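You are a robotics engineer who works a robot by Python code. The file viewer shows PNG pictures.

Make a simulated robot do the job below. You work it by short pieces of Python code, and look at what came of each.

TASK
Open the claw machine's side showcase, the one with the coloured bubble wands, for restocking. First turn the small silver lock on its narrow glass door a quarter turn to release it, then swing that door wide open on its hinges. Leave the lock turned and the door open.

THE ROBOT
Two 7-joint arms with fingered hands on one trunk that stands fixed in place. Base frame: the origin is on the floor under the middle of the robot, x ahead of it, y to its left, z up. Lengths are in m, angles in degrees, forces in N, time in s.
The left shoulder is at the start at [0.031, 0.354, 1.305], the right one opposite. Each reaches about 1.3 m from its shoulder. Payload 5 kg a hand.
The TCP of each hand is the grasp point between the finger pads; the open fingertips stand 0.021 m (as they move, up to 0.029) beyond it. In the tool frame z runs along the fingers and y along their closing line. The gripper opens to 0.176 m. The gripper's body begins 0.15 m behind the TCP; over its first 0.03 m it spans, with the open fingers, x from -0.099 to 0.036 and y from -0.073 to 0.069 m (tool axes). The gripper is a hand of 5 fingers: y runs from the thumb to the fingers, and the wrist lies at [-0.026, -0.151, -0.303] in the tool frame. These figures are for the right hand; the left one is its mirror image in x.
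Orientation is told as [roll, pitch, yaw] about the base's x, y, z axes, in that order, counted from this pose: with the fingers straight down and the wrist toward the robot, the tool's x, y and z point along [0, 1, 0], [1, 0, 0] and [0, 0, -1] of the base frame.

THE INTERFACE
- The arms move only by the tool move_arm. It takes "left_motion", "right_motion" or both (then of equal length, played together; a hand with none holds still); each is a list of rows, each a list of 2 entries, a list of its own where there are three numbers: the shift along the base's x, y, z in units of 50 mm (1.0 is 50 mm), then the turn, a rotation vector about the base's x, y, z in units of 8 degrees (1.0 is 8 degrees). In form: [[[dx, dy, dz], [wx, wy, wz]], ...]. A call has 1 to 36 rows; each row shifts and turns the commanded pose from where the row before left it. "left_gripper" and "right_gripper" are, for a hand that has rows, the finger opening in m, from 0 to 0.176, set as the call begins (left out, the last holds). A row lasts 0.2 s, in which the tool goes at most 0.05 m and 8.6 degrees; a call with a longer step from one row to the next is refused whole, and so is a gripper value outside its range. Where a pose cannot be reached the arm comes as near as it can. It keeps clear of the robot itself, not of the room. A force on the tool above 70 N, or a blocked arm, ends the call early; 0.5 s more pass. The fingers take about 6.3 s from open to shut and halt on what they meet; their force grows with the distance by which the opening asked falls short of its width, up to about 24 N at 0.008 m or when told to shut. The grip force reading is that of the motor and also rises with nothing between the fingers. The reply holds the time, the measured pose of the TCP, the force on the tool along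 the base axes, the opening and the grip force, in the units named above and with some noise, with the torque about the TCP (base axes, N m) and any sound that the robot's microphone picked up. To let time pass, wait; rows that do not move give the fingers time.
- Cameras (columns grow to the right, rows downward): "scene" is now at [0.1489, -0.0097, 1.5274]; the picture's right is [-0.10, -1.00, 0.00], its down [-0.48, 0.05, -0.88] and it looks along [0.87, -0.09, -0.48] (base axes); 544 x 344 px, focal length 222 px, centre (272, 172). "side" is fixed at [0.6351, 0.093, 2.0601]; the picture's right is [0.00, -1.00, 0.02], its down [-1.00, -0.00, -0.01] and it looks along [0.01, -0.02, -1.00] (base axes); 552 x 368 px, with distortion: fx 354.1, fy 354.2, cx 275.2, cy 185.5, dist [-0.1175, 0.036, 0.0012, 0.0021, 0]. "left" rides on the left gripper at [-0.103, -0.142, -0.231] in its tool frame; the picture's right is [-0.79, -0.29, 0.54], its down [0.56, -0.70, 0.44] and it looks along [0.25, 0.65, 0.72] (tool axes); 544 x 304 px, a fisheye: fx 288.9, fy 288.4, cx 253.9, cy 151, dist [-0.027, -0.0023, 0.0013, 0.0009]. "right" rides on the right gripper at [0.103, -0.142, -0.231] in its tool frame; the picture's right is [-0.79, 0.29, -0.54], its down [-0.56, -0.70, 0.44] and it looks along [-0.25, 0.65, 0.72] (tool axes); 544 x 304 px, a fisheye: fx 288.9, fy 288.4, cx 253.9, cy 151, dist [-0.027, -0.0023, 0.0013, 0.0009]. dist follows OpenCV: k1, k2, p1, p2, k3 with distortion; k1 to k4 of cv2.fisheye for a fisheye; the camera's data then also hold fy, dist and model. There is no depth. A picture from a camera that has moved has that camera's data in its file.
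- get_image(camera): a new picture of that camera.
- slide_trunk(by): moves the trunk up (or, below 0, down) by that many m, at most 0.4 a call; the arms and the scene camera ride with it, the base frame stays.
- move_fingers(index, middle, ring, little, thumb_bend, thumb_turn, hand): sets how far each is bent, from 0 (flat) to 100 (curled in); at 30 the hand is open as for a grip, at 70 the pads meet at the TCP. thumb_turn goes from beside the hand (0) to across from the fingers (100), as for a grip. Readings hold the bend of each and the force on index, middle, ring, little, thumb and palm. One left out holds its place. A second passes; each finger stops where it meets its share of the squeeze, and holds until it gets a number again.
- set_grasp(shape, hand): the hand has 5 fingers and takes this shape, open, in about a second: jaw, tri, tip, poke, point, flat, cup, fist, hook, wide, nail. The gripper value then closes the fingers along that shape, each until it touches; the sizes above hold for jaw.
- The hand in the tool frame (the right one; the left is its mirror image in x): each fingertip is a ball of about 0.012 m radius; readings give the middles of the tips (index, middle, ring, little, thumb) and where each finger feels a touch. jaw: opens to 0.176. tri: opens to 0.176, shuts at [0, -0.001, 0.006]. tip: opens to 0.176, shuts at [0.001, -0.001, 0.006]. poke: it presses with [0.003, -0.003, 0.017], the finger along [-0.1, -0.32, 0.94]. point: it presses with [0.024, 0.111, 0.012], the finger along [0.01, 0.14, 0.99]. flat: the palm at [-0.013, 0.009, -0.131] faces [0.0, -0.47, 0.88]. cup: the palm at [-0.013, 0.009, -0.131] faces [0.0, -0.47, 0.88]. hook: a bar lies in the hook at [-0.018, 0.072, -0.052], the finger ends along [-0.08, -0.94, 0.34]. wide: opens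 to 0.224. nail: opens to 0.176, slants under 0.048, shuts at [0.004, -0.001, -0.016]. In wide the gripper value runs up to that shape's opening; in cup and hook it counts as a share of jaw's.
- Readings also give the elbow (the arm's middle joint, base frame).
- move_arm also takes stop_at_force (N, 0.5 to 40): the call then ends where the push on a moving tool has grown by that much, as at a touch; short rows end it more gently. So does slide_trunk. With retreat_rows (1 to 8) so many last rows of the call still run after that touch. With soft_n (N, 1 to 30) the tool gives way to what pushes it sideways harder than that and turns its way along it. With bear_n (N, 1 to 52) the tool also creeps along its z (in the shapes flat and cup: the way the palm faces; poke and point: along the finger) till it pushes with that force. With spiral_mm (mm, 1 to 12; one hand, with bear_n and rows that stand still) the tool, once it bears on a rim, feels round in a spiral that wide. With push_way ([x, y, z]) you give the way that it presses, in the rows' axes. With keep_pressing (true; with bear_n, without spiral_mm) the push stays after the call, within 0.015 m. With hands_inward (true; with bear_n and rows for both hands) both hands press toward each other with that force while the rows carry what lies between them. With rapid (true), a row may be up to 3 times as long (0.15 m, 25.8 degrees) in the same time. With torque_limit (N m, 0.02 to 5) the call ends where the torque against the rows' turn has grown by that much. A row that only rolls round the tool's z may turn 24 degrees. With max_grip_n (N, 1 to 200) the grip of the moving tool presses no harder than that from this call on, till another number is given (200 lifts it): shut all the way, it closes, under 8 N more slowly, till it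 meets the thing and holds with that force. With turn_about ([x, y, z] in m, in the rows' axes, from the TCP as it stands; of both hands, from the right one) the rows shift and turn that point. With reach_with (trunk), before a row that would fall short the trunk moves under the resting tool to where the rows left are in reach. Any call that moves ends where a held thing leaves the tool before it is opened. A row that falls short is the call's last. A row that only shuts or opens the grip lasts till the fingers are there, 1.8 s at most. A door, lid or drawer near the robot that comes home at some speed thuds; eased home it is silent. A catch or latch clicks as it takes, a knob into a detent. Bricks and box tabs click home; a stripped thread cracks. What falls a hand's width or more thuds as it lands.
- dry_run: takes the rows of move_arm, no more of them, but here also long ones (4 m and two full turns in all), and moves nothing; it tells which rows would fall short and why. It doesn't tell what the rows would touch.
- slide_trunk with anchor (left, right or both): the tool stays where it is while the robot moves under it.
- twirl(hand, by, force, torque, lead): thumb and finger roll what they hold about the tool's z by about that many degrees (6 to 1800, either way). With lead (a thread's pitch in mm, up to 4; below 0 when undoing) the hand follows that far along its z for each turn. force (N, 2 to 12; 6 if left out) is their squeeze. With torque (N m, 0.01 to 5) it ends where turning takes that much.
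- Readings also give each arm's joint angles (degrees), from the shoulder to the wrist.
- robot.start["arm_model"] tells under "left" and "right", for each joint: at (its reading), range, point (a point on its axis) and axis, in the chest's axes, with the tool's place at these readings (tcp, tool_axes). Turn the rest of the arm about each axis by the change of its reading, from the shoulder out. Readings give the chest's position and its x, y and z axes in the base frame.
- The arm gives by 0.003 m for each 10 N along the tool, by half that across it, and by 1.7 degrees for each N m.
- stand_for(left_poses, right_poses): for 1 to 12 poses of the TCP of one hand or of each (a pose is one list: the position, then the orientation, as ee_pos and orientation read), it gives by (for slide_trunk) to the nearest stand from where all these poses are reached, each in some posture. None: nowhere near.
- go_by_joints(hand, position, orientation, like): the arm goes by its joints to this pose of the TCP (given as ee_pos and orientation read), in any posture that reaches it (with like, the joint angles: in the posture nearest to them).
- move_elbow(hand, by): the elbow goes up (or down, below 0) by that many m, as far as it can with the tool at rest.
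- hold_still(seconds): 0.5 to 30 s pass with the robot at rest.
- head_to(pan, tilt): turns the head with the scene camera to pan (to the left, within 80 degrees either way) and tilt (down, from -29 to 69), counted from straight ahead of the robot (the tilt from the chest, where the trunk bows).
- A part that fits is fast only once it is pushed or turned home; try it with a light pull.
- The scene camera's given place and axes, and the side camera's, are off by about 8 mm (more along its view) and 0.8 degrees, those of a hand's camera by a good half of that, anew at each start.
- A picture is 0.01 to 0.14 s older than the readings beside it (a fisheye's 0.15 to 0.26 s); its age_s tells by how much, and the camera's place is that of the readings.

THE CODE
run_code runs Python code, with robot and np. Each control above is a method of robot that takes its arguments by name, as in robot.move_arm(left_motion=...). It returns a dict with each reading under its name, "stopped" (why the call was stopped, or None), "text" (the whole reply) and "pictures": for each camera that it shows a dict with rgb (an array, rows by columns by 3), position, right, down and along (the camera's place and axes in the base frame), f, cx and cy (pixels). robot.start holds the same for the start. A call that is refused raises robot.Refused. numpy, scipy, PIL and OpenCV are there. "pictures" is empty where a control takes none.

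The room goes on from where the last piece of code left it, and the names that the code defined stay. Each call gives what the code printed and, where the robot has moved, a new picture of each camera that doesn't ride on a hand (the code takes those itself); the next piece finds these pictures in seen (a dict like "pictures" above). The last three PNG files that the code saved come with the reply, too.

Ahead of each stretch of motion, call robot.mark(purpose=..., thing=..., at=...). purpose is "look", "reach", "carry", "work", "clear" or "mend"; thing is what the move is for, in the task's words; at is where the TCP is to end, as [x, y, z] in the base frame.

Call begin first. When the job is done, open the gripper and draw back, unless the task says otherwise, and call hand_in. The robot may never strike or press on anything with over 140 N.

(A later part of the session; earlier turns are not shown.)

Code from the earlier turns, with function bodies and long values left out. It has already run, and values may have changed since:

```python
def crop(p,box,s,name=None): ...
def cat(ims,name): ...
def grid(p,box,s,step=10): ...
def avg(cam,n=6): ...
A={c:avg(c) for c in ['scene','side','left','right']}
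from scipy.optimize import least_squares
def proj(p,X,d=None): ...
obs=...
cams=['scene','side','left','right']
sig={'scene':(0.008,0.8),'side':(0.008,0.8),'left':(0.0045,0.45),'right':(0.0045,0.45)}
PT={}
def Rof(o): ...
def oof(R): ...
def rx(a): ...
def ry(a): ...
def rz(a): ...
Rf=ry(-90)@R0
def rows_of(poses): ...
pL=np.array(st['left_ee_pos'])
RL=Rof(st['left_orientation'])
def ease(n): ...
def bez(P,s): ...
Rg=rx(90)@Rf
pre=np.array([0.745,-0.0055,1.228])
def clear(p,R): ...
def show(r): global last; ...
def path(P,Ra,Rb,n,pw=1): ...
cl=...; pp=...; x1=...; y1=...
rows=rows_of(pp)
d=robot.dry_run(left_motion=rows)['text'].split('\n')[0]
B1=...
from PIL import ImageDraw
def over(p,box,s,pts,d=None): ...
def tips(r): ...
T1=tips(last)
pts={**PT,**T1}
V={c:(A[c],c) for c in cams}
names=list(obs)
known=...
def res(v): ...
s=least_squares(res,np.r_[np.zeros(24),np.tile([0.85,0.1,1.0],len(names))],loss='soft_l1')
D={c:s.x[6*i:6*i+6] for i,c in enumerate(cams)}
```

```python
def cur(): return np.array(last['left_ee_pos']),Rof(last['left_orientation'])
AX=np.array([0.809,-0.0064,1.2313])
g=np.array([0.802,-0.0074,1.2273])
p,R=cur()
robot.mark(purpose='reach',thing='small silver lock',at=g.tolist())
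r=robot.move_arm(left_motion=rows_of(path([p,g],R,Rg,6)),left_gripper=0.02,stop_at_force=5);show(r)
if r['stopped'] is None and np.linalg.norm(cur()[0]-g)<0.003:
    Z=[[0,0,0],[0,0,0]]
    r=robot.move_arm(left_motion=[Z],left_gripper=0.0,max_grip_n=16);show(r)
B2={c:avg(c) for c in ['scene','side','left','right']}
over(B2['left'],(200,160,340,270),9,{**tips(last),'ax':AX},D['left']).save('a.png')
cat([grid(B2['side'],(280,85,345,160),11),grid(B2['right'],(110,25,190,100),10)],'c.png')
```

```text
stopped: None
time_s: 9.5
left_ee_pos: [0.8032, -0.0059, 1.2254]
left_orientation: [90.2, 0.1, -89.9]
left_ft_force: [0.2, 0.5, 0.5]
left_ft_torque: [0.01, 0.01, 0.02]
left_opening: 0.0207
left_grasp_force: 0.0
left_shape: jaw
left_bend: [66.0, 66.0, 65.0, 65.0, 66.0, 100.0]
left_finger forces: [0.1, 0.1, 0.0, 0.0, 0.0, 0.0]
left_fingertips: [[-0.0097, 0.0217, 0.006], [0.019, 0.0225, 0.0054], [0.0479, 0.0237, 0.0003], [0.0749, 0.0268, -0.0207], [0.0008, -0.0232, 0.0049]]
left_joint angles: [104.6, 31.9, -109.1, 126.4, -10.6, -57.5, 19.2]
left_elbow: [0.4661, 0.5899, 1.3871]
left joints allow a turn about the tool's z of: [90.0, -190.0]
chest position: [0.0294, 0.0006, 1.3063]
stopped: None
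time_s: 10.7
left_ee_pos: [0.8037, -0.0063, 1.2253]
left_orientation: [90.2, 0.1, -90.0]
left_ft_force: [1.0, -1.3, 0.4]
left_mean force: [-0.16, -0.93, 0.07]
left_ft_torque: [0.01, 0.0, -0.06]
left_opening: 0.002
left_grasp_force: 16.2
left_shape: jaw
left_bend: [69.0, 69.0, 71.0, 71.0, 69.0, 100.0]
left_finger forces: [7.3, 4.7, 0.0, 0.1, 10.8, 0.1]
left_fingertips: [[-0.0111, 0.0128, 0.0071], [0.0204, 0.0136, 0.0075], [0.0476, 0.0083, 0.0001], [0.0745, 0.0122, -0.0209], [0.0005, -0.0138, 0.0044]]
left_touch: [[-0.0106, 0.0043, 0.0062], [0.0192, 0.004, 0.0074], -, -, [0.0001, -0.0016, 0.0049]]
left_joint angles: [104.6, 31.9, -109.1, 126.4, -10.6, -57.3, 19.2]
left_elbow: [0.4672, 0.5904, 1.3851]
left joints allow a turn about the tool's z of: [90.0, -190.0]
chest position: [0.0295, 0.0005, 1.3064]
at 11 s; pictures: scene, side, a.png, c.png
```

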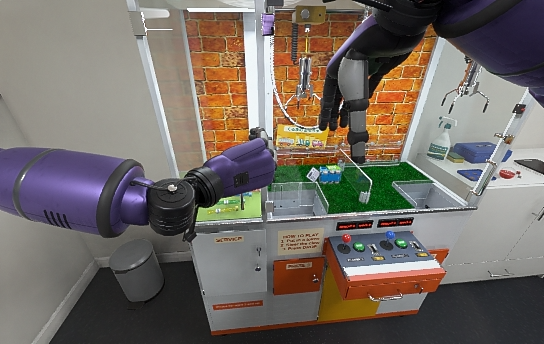

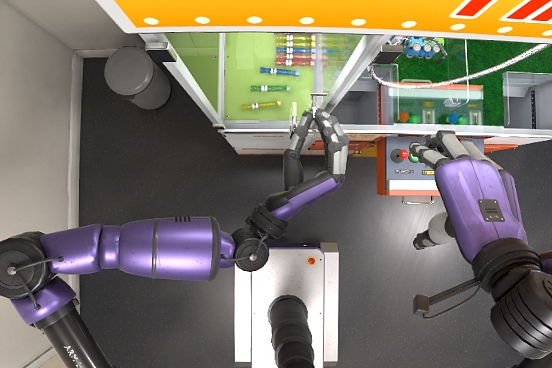

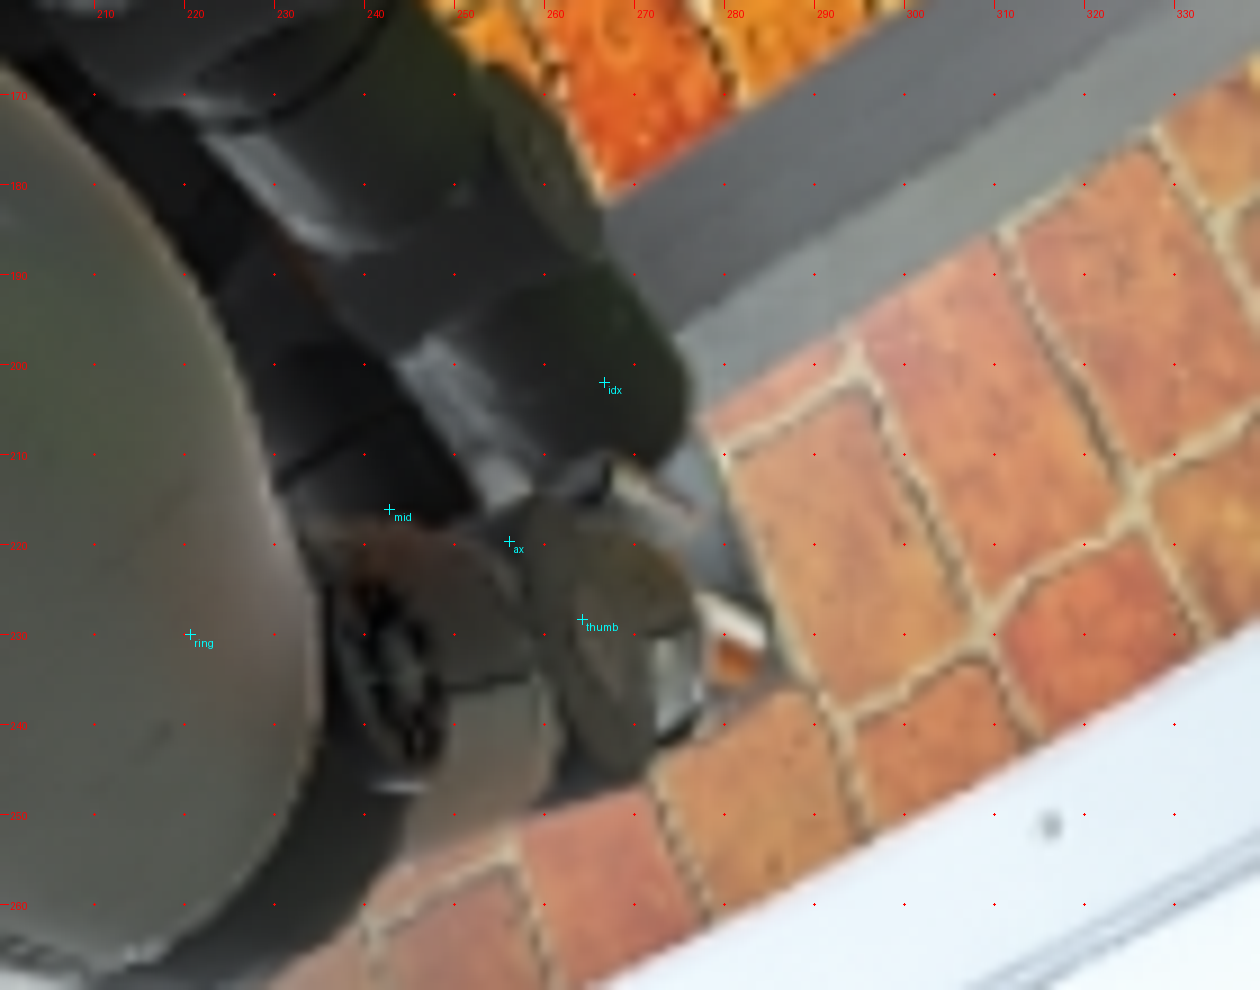

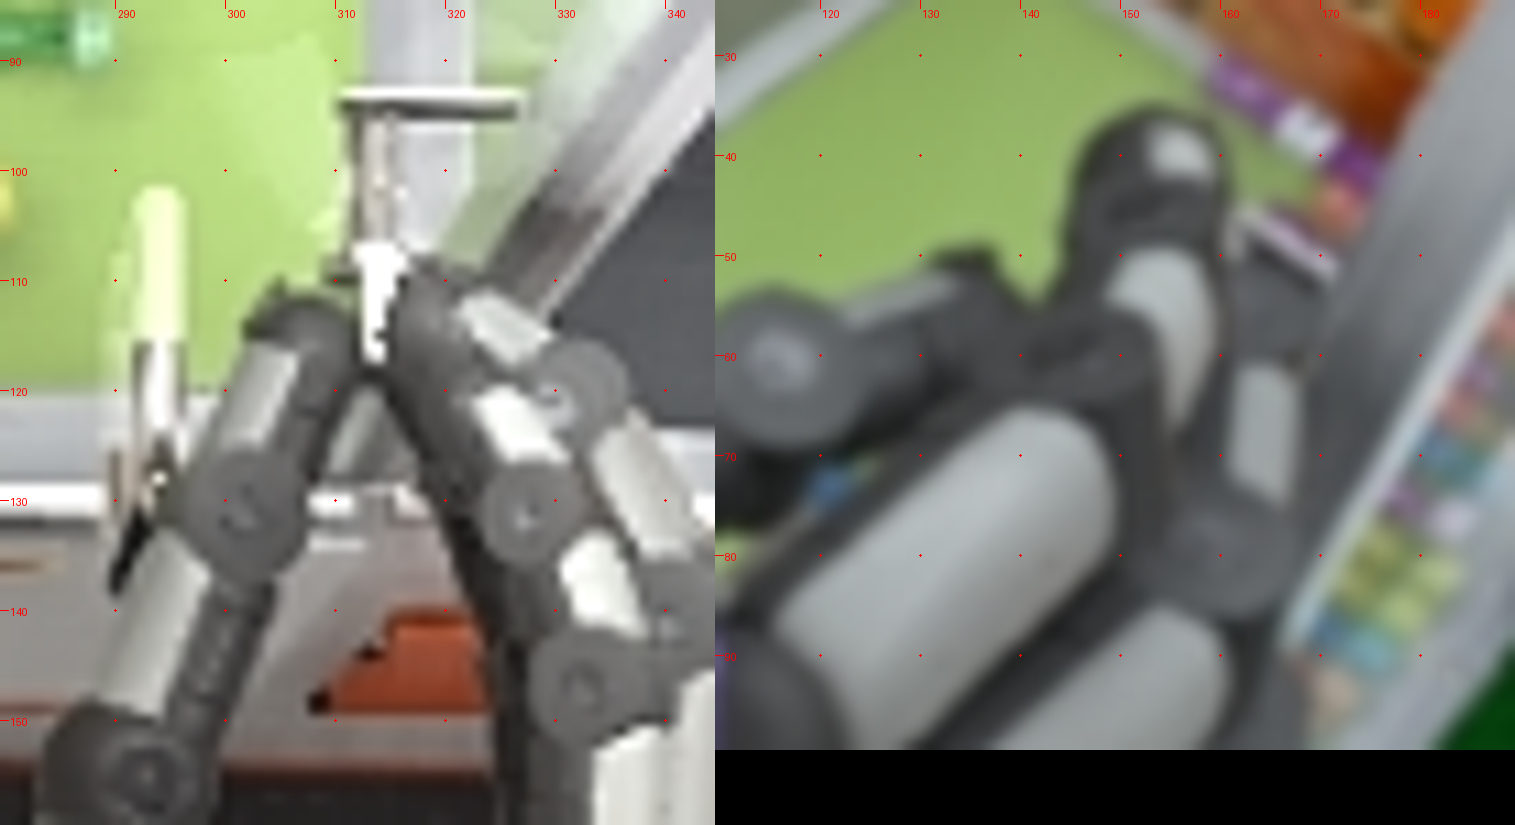

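```python
axT=np.array([0.005,0.001,0.006])  # lock axis in tool frame
p,R=cur()
robot.mark(purpose='work',thing='small silver lock',at=(p+R@axT-rx(-90)@R@axT).round(4).tolist())
r=robot.move_arm(left_motion=[[[0,0,0],[-a/8,0,0]] for a in (2,3,4,4,4,4,4)],turn_about=(R@axT).tolist(),torque_limit=0.22);show(r)
def look():
    global Bn
    Bn={c:avg(c,4) for c in ['scene','side','left','right']}
    over(Bn['left'],(200,160,340,270),9,{**tips(last),'ax':AX},D['left']).save('a.png')
    cat([grid(Bn['side'],(280,75,345,150),11),grid(Bn['right'],(110,15,190,90),10)],'c.png')
look()
```

```text
stopped: stopped in row 7 (left hand): the torque grew by the amount asked; the commanded pose is now the measured one
time_s: 12.5
left_ee_pos: [0.8014, -0.0076, 1.2261]
left_orientation: [89.8, -18.4, -90.2]
left_ft_force: [1.5, -1.1, -0.4]
left_ft_torque: [0.27, -0.02, -0.07]
left_opening: 0.0019
left_grasp_force: 16.1
left_shape: jaw
left_bend: [71.0, 67.0, 71.0, 71.0, 70.0, 100.0]
left_finger forces: [4.2, 11.5, 0.0, 0.1, 14.5, 0.0]
left_fingertips: [[-0.0101, 0.0089, 0.0063], [0.0185, 0.0175, 0.0087], [0.0476, 0.0083, 0.0001], [0.0745, 0.0122, -0.0209], [0.0017, -0.0158, 0.0046]]
left_touch: [[-0.0065, 0.0009, 0.0062], [0.0197, 0.0097, 0.009], -, -, [-0.0016, -0.0048, 0.0055]]
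left_joint angles: [92.7, 33.4, -102.7, 125.4, -26.6, -60.5, 33.5]
left_elbow: [0.4668, 0.6002, 1.2967]
left joints allow a turn about the tool's z of: [110.0, -180.0]
chest position: [0.0288, -0.0004, 1.3042]
stopped in row 7 (left hand): the torque grew by the amount asked; the commanded pose is now the measured one
at 13 s; pictures: scene, side, a.png, c.png
```

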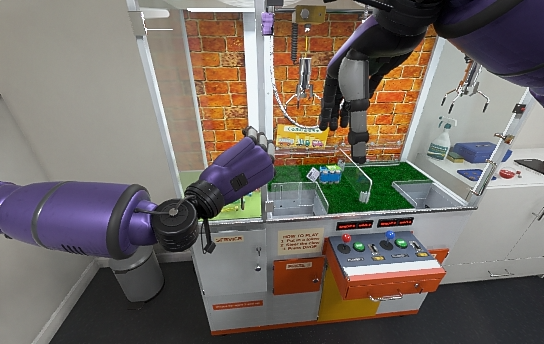

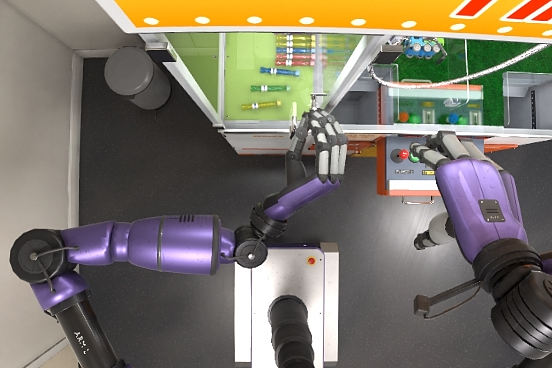

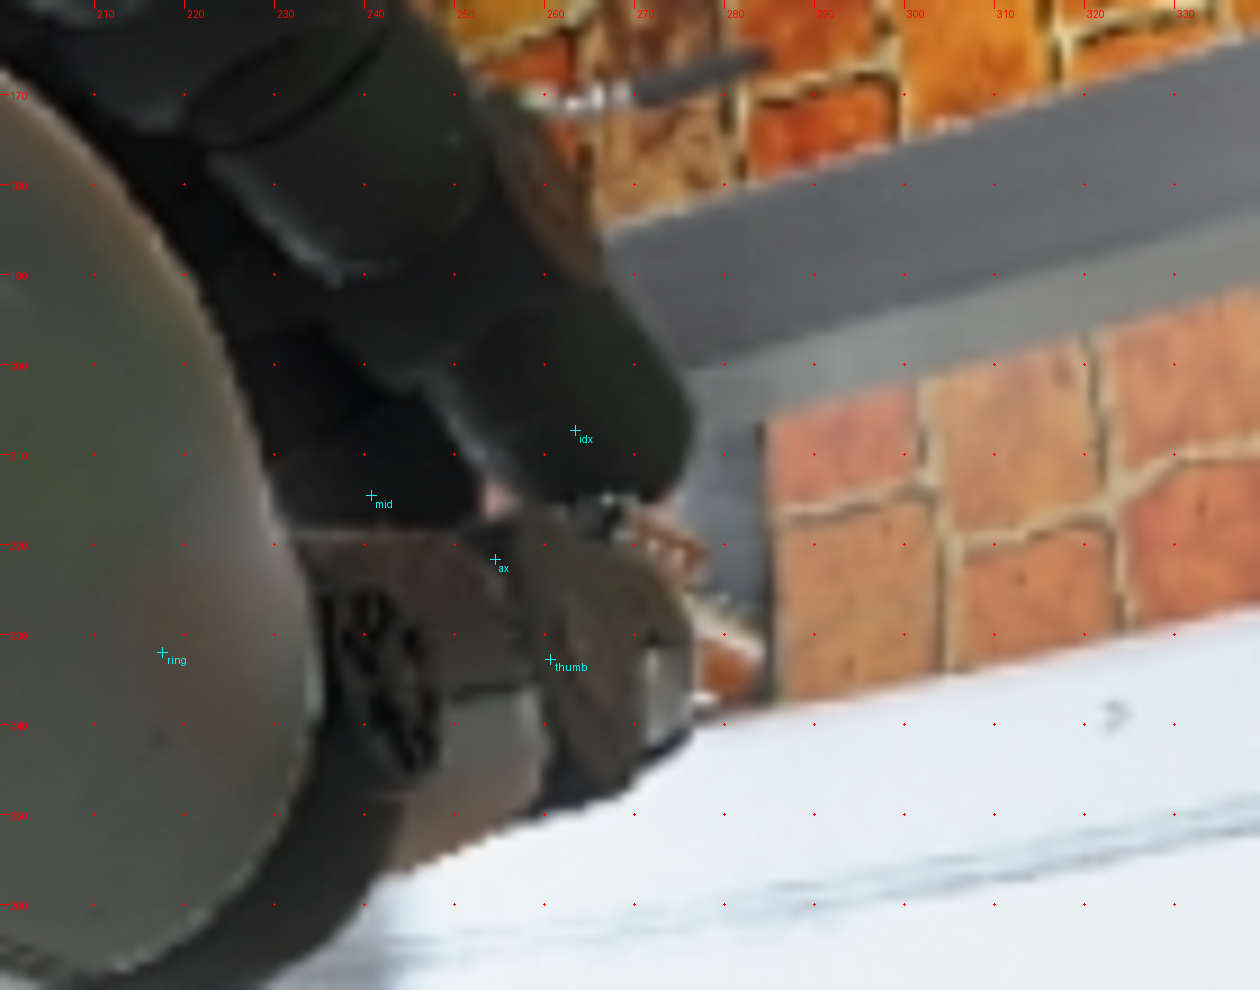

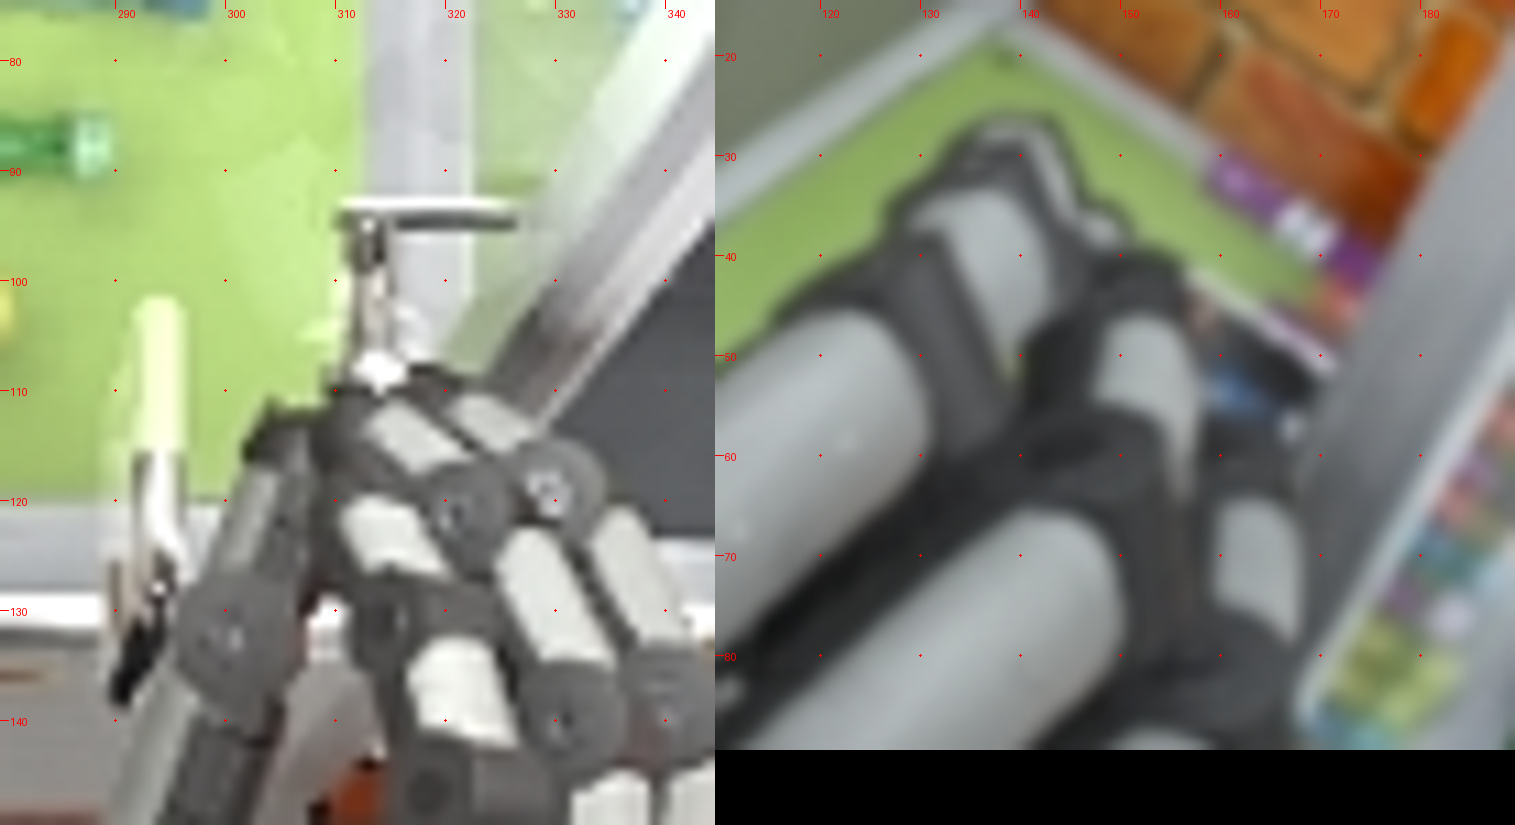

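```python
p,R=cur()
print(robot.dry_run(left_motion=[[[0,0,0],[10/8,0,0]]]*14)['text'].split('\n')[0])
def roll():
    R=cur()[1]; return np.degrees(np.arctan2(-R[1,1],R[2,1]))%360
def lag():
    t=np.array(last['left_fingertips']); d=t[1]-t[0]; return np.degrees(np.arctan2(d[1],d[0]))-1.4
print(roll(),lag(),p+R@axT)
robot.mark(purpose='work',thing='small silver lock',at=(p+R@axT-rx(180)@Rf@axT).round(4).tolist())
r=robot.move_arm(left_motion=[[[0,0,0],[a/8,0,0]] for a in (4,6,6,5,4,4,4,4,4,4)],turn_about=(R@axT).tolist(),torque_limit=0.5);show(r)
print(roll(),lag(),cur()[0]+cur()[1]@axT)
look()
```

```text
every row is in reach
71.59989545019175 15.335995851476072 [ 0.8074 -0.007   1.2311]
stopped: None
time_s: 15.0
left_ee_pos: [0.8008, -0.0048, 1.2275]
left_orientation: [89.6, 26.3, -90.4]
left_ft_force: [0.5, -6.5, 2.4]
left_ft_torque: [-0.03, 0.07, -0.06]
left_opening: 0.0012
left_grasp_force: 16.1
left_shape: jaw
left_bend: [69.0, 70.0, 71.0, 71.0, 70.0, 100.0]
left_finger forces: [10.6, 5.8, 0.1, 0.0, 12.0, 0.0]
left_fingertips: [[-0.0104, 0.0139, 0.0065], [0.0185, 0.013, 0.0071], [0.0476, 0.0083, 0.0001], [0.0745, 0.0122, -0.0209], [-0.0016, -0.0136, 0.0054]]
left_touch: [[-0.0111, 0.0044, 0.0072], [0.0176, 0.0013, 0.0062], -, -, [-0.0007, -0.0024, 0.0045]]
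left_joint angles: [123.1, 24.9, -118.9, 125.2, 14.9, -52.5, 0.8]
left_elbow: [0.4403, 0.5349, 1.5254]
left joints allow a turn about the tool's z of: [70.0, -220.0]
chest position: [0.029, -0.0003, 1.3043]
116.30055461463989 -3.1837211538558554 [ 0.8068 -0.0079  1.2315]
at 15 s; pictures: scene, side, a.png, c.png
```

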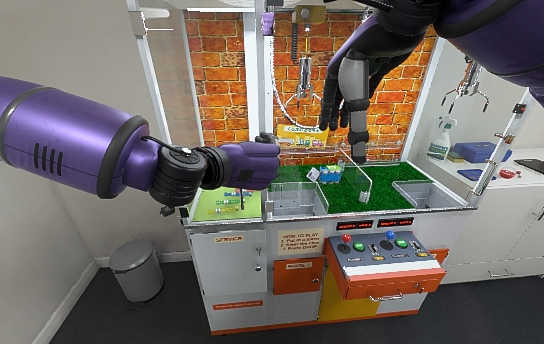

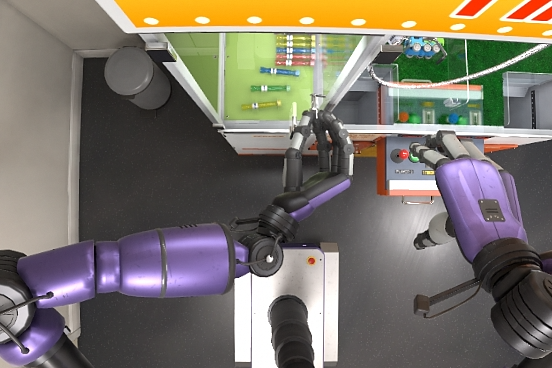

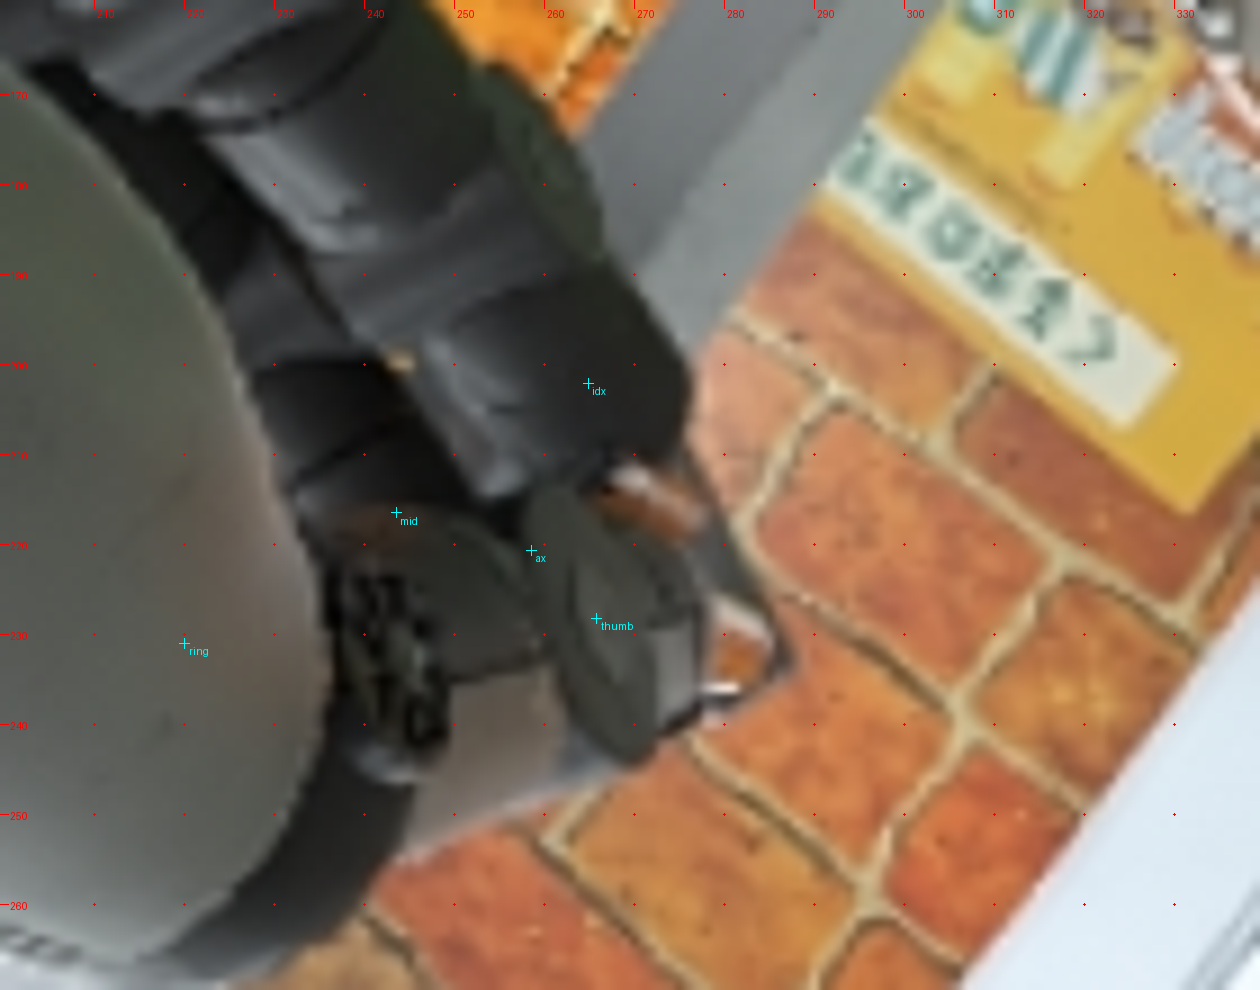

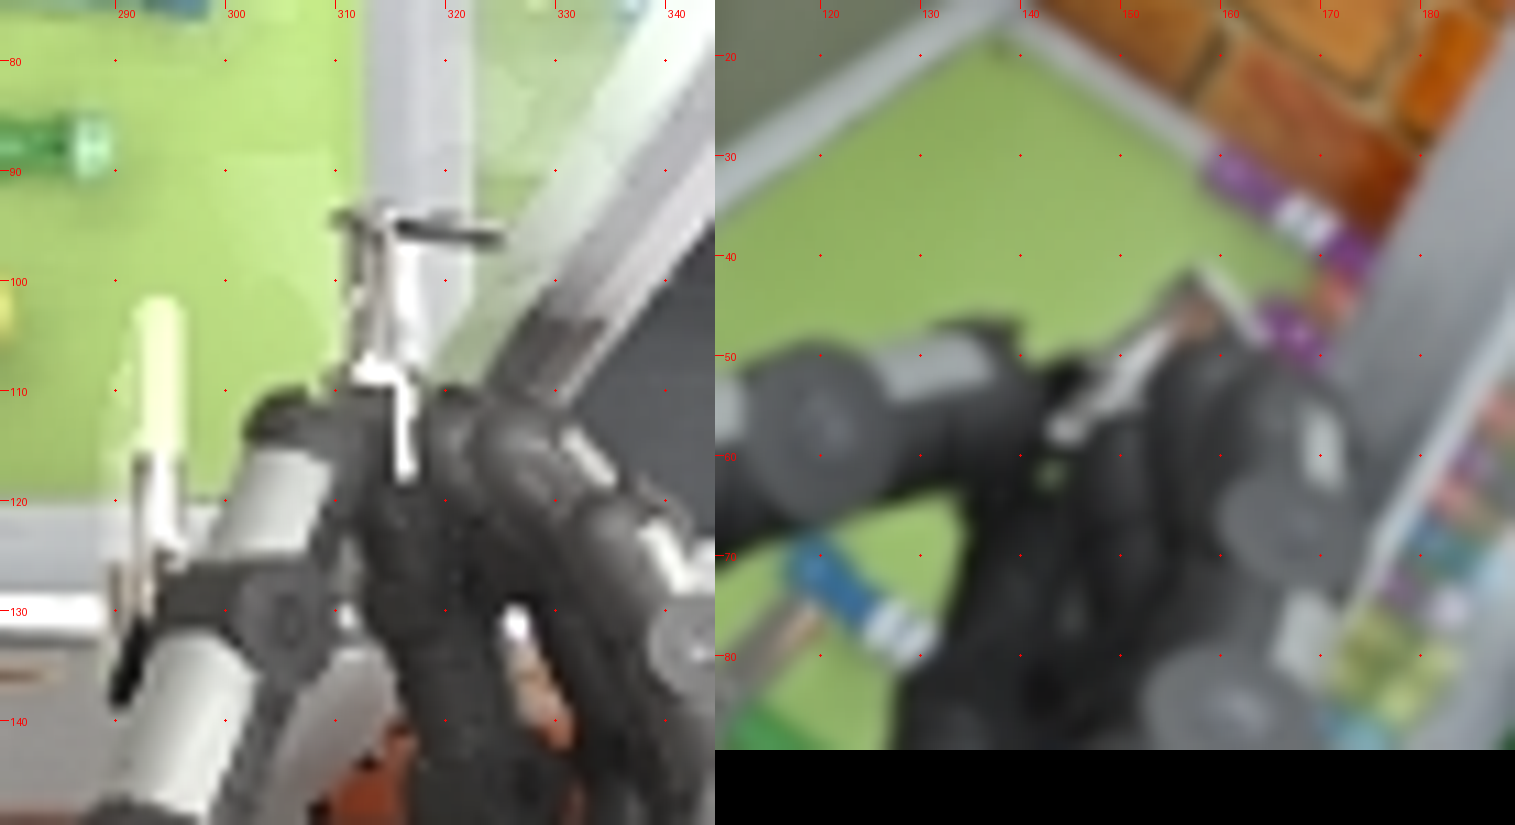

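```python
p,R=cur()
axT=np.array([0.004,0.001,0.006])
an=(4,6,7,7,7,7,7,6,5,4,3,3,2,2,2)
rows=[[[0.0003/0.05,-0.0002/0.05,0] if i<5 else [0,0,0],[a/8,0,0]] for i,a in enumerate(an)]
r=robot.move_arm(left_motion=rows,turn_about=(R@axT).tolist(),torque_limit=0.16);show(r)
print(sum(an),roll(),lag(),cur()[0]+cur()[1]@axT)
look()
```

```text
stopped: None
time_s: 18.7
left_ee_pos: [0.8027, -0.0042, 1.2315]
left_orientation: [-87.4, 81.8, 93.0]
left_ft_force: [-2.1, -1.9, -3.2]
left_ft_torque: [-0.11, -0.06, 0.0]
left_opening: 0.0
left_grasp_force: 16.1
left_shape: jaw
left_bend: [68.0, 70.0, 71.0, 71.0, 70.0, 100.0]
left_finger forces: [12.7, 3.8, 0.0, 0.1, 13.9, 0.0]
left_fingertips: [[-0.0107, 0.0147, 0.0081], [0.0191, 0.0119, 0.0062], [0.0476, 0.0083, 0.0001], [0.0745, 0.0122, -0.0209], [-0.0016, -0.0136, 0.0054]]
left_touch: [[-0.0126, 0.0058, 0.008], [0.017, 0.0024, 0.0062], -, -, [0.0, -0.0026, 0.0057]]
left_joint angles: [130.1, 3.9, -115.9, 109.8, 66.7, -76.2, -73.1]
left_elbow: [0.4364, 0.3538, 1.5973]
left joints allow a turn about the tool's z of: [50.0, -260.0]
chest position: [0.0291, -0.0005, 1.3044]
72 188.18891470086217 -6.767736847156142 [ 0.8087 -0.008   1.2299]
at 19 s; pictures: scene, side, a.png, c.png
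```

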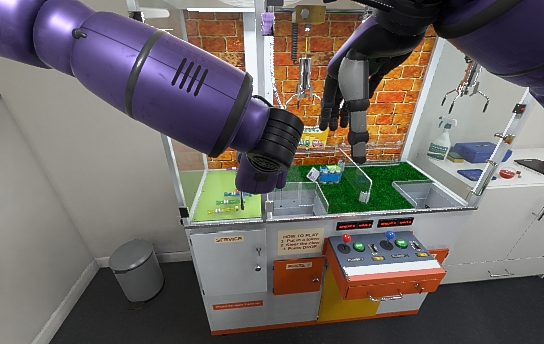

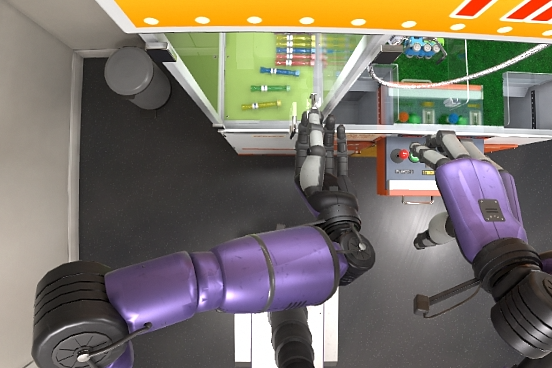

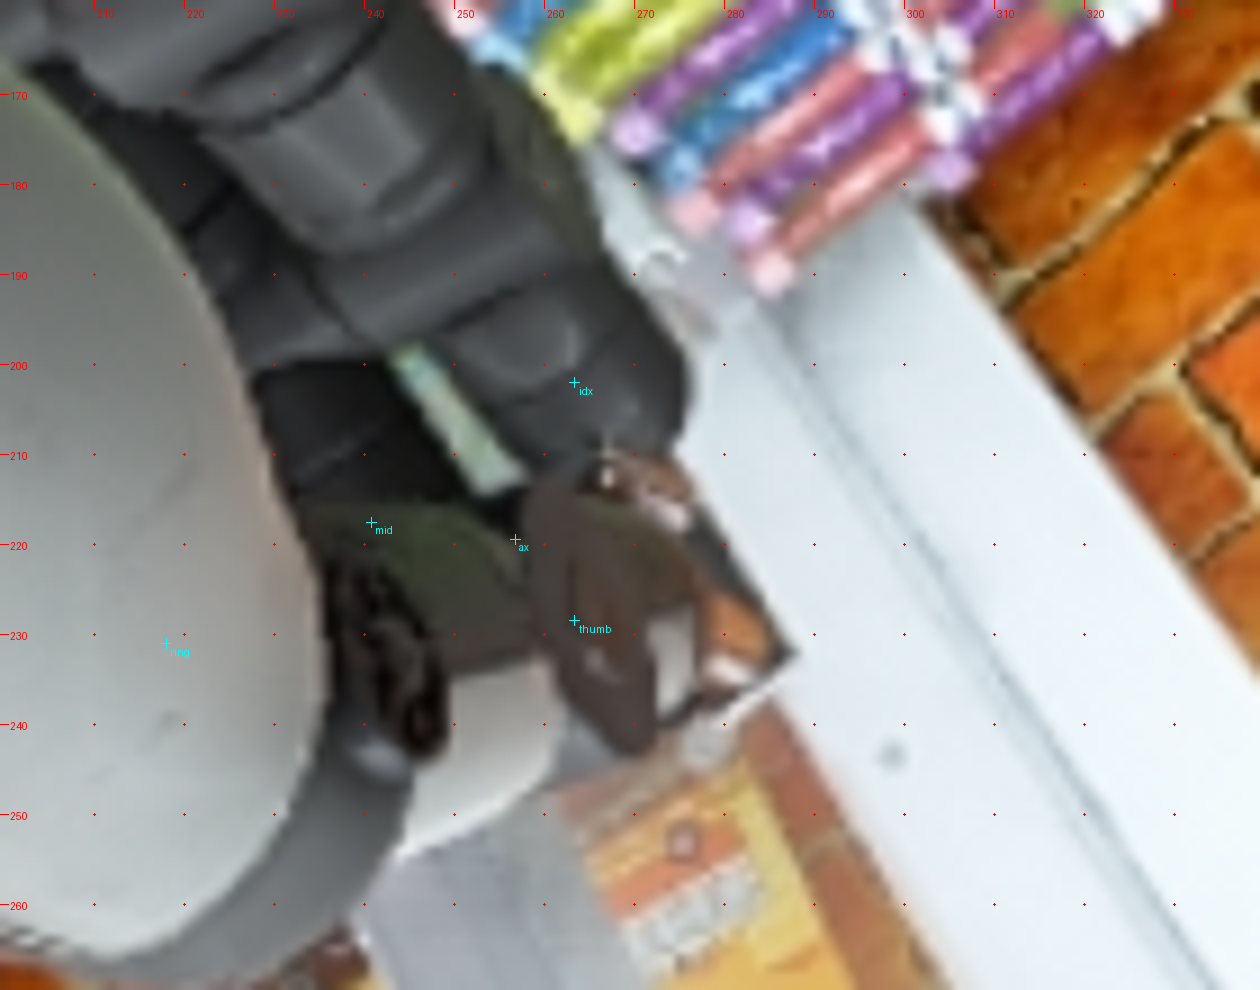

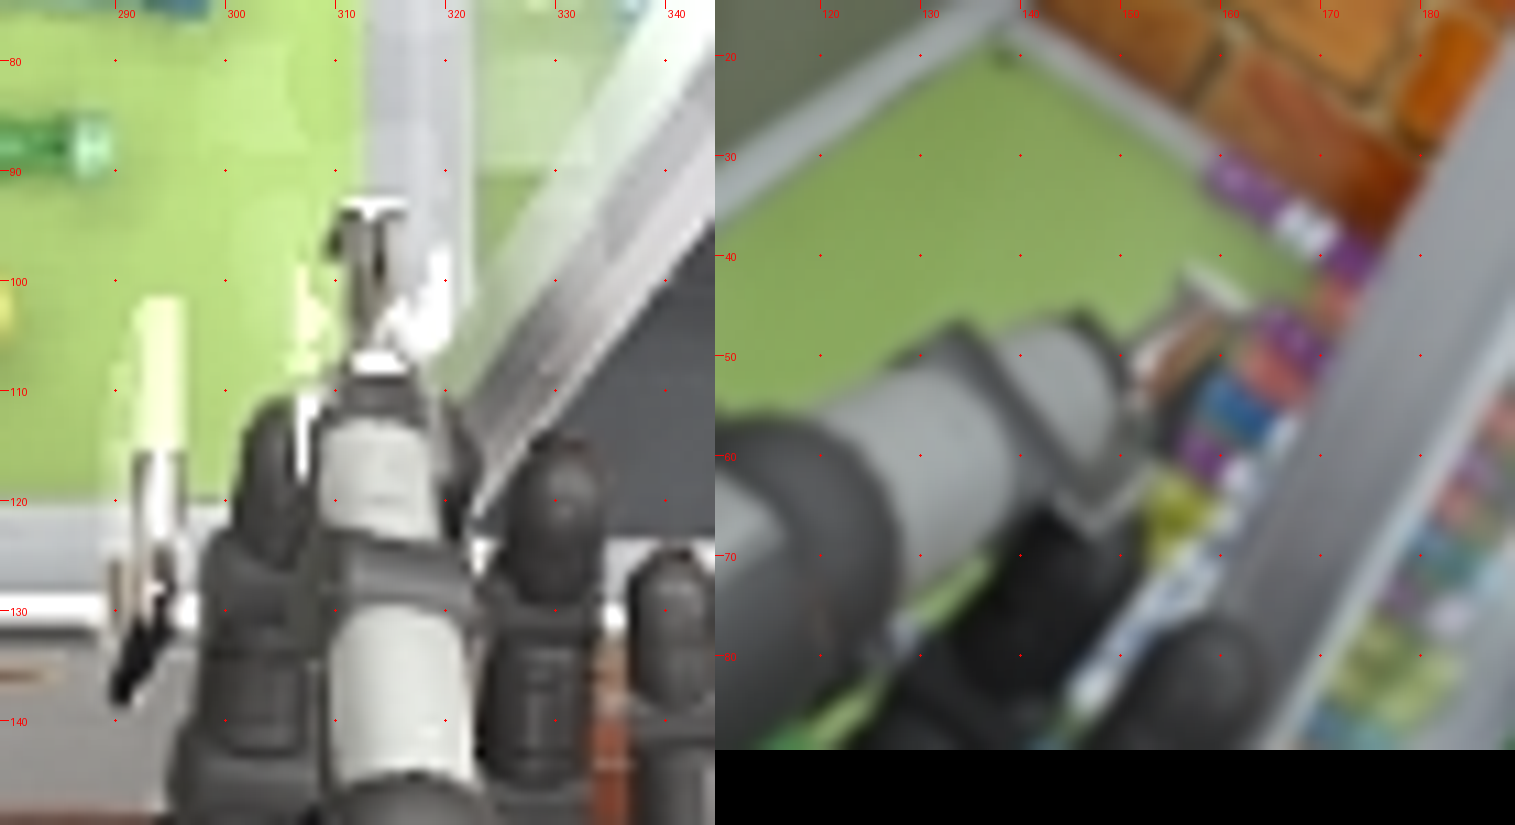

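```python
B3=Bn
over(B3['left'],(230,0,544,200),5,PT,D['left']).save('a.png')
H=np.array([0.826,0.262,0]);B=np.array([0.791,0.033,1.06])
p,R=cur()
def to_handle(yaw0):
    Rh=rz(yaw0)@Rg
    gh=B-Rh@np.array([0,0,0.002])
    preh=gh-Rh[:,2]*0.04
    p1=p+[-0.0,0,0]
    return path([p1,p1+[-0.11,0,0],preh-Rh[:,2]*0.05+[0,0,0.03],preh],R,Rh,24,1.4),gh,Rh
for yaw0,k in ((20,1),(15,0.9),(10,0.8),(0,0.7),(10,0.7),(0,0.6)):
    pp,gh,Rh=to_handle(yaw0)
    poses=pp[::2]+[(gh,Rh)]
    n0=len(poses)-1
    poses+=[(H+rz(-t)@(B-H),rz(yaw0-k*t)@Rg) for t in range(10,121,10)]
    print(yaw0,k,n0,robot.dry_run(left_motion=rows_of(poses))['text'].split('\n')[0])
```

```text
20 1 13 left hand would fall short: row 25 (row 25: joint 6 at its end (1 is at the shoulder); short by 0.037 m and 9.0 degrees; no clear posture reaches the last pose from here; it does with the tool turned by [0.0, 0.0, 15.0] degrees about the base axes; with reach_with the robot looks for a place from which the rows are in reach)
15 0.9 13 left hand would fall short: row 25 (row 25: joint 6 at its end (1 is at the shoulder); short by 0.018 m and 4.0 degrees; the last pose is in reach with the trunk moved by -0.35 m; with reach_with the robot looks for a place from which the rows are in reach)
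10 0.8 13 every row is in reach
0 0.7 13 every row is in reach
10 0.7 13 every row is in reach
0 0.6 13 every row is in reach
at 19 s; pictures: scene, side, a.png
```

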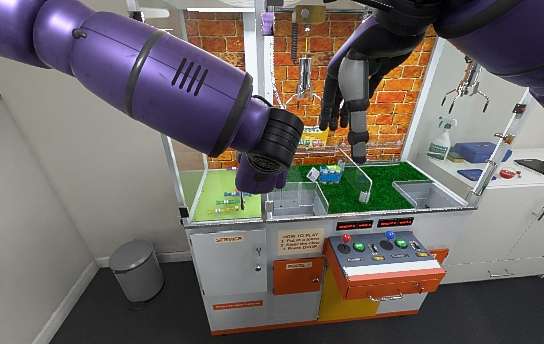

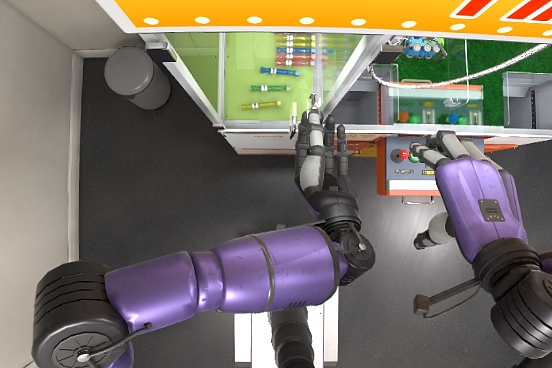

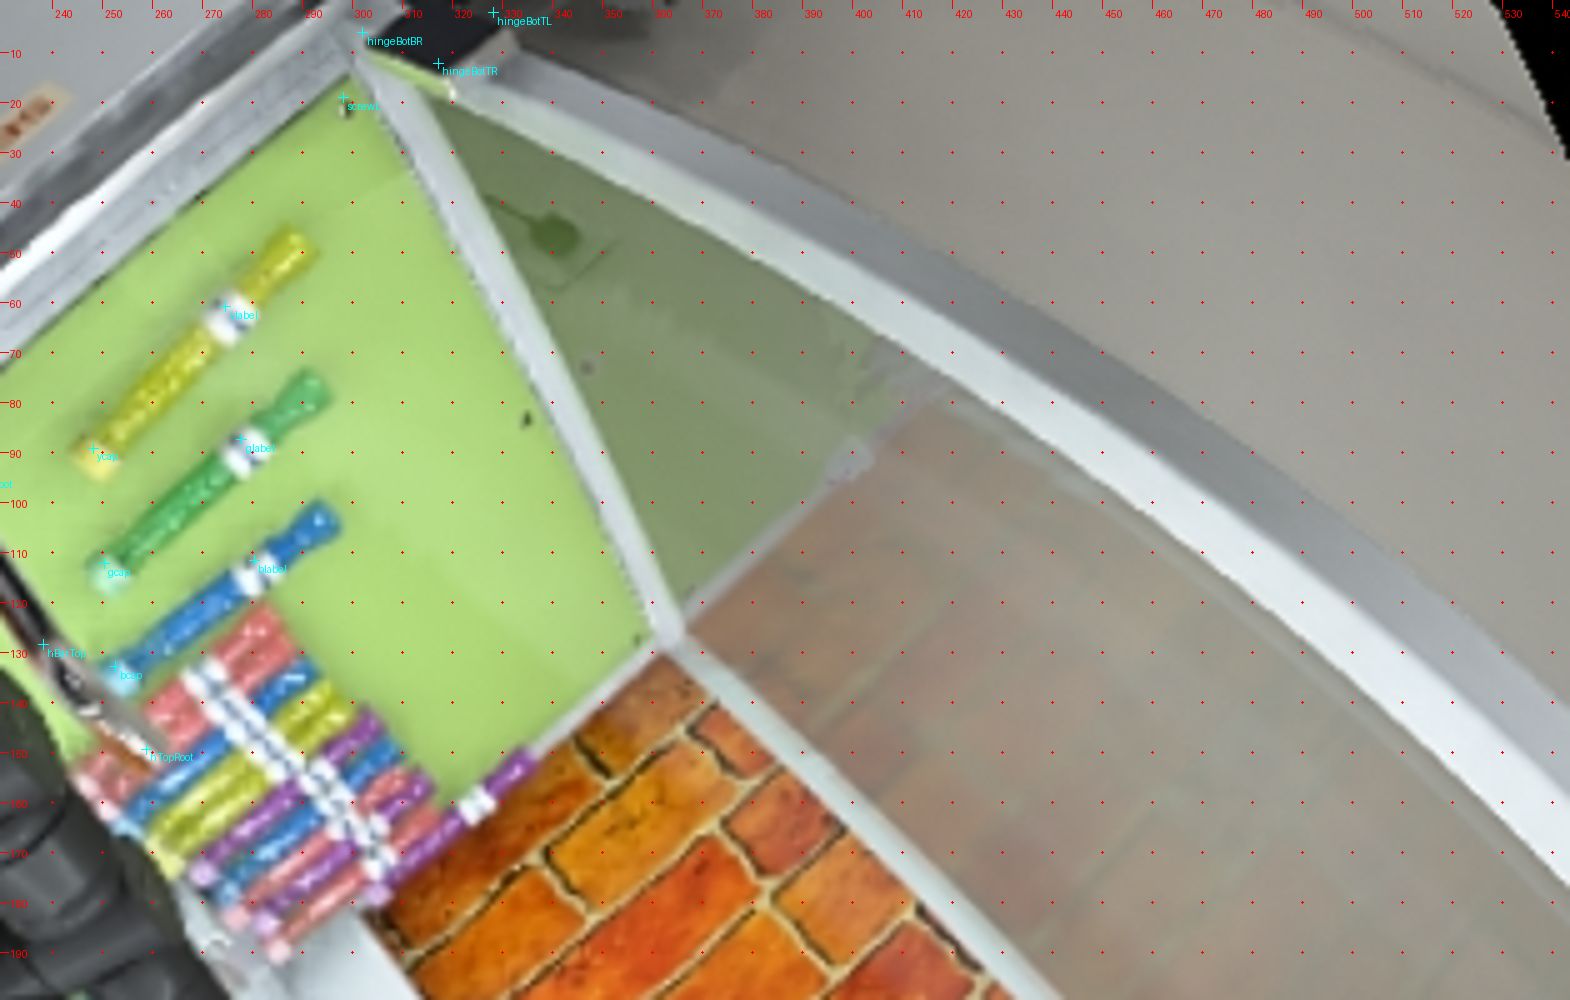

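```python
yaw0,k=10,0.8
hand=np.array([[x,y,z] for x in np.linspace(-0.03,0.09,9) for z,w in ((0.022,0.045),(0,0.06),(-0.02,0.08),(-0.05,0.105),(-0.1,0.11)) for y in np.linspace(-w,w,9)])
def hclear(p,R):
    W=p+hand@R.T
    d=np.c_[np.maximum(0.785-W[:,0],0),np.maximum(abs(W[:,1]-0.033)-0.005,0),np.maximum(abs(W[:,2]-1.072)-0.076,0)]
    return round(float(np.linalg.norm(d,axis=1).min()),3)
pp,gh,Rh=to_handle(yaw0)
cl=[hclear(*q) for q in pp];print(cl)
assert min(cl)>0.008
robot.mark(purpose='clear',thing='small silver lock',at=p.tolist())
r=robot.move_arm(left_motion=[Z],left_gripper=0.026);show(r)
p,R=cur();pp,gh,Rh=to_handle(yaw0)
robot.mark(purpose='reach',thing='handle of the narrow glass door',at=pp[-1][0].round(4).tolist())
r=robot.move_arm(left_motion=rows_of(pp),left_gripper=0.036);show(r);print(pp[-1][0])
Bn={c:avg(c,4) for c in ['scene','side','left','right']}
over(Bn['left'],(140,100,400,304),6,{**tips(last),**PT,'B':B},D['left']).save('a.png')
cat([over(Bn['side'],(270,80,335,160),11,{**tips(last),'B':B},D['side']),grid(Bn['right'],(110,15,190,90),10)],'c.png')
grid(Bn['scene'],(220,125,290,215),11).save('b.png')
```

```text
[0.009, 0.01, 0.013, 0.018, 0.025, 0.026, 0.03, 0.026, 0.026, 0.032, 0.039, 0.044, 0.047, 0.048, 0.047, 0.045, 0.042, 0.038, 0.033, 0.028, 0.023, 0.02, 0.016, 0.014, 0.014]
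stopped: None
time_s: 20.4
left_ee_pos: [0.8027, -0.0025, 1.2325]
left_orientation: [-88.6, 81.6, 91.8]
left_ft_force: [0.6, -0.9, 0.0]
left_mean force: [-0.5, -1.37, -1.12]
left_ft_torque: [0.0, 0.0, 0.0]
left_opening: 0.027
left_grasp_force: 0.1
left_shape: jaw
left_bend: [64.0, 64.0, 64.0, 64.0, 64.0, 100.0]
left_finger forces: [0.0, 0.0, 0.1, 0.0, 0.0, 0.0]
left_fingertips: [[-0.0114, 0.0261, 0.0073], [0.0191, 0.0248, 0.0076], [0.048, 0.0262, -0.0001], [0.0745, 0.0306, -0.021], [0.0003, -0.0257, 0.0051]]
left_joint angles: [130.2, 3.9, -116.1, 109.8, 66.6, -76.3, -73.1]
left_elbow: [0.4355, 0.357, 1.6005]
left joints allow a turn about the tool's z of: [50.0, -260.0]
chest position: [0.029, -0.0002, 1.3045]
stopped: None
time_s: 25.4
left_ee_pos: [0.7505, 0.0258, 1.0604]
left_orientation: [89.8, 0.1, -79.9]
left_ft_force: [0.3, 0.0, -0.1]
left_ft_torque: [0.02, 0.02, 0.01]
left_opening: 0.0367
left_grasp_force: 0.1
left_shape: jaw
left_bend: [62.0, 62.0, 62.0, 62.0, 61.0, 100.0]
left_finger forces: [0.0, 0.1, 0.0, 0.1, 0.1, 0.0]
left_fingertips: [[-0.0113, 0.0311, 0.0071], [0.0185, 0.0301, 0.0075], [0.048, 0.0312, 0.0005], [0.075, 0.0346, -0.0213], [-0.0003, -0.0316, 0.0041]]
left_joint angles: [86.1, 27.3, -113.3, 127.4, -25.3, -78.2, 17.1]
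left_elbow: [0.4862, 0.5515, 1.2406]
left joints allow a turn about the tool's z of: [140.0, -200.0]
chest position: [0.0285, 0.0, 1.306]
[0.7496 0.0257 1.06  ]
at 25 s; pictures: scene, side, a.png, c.png, b.png
```

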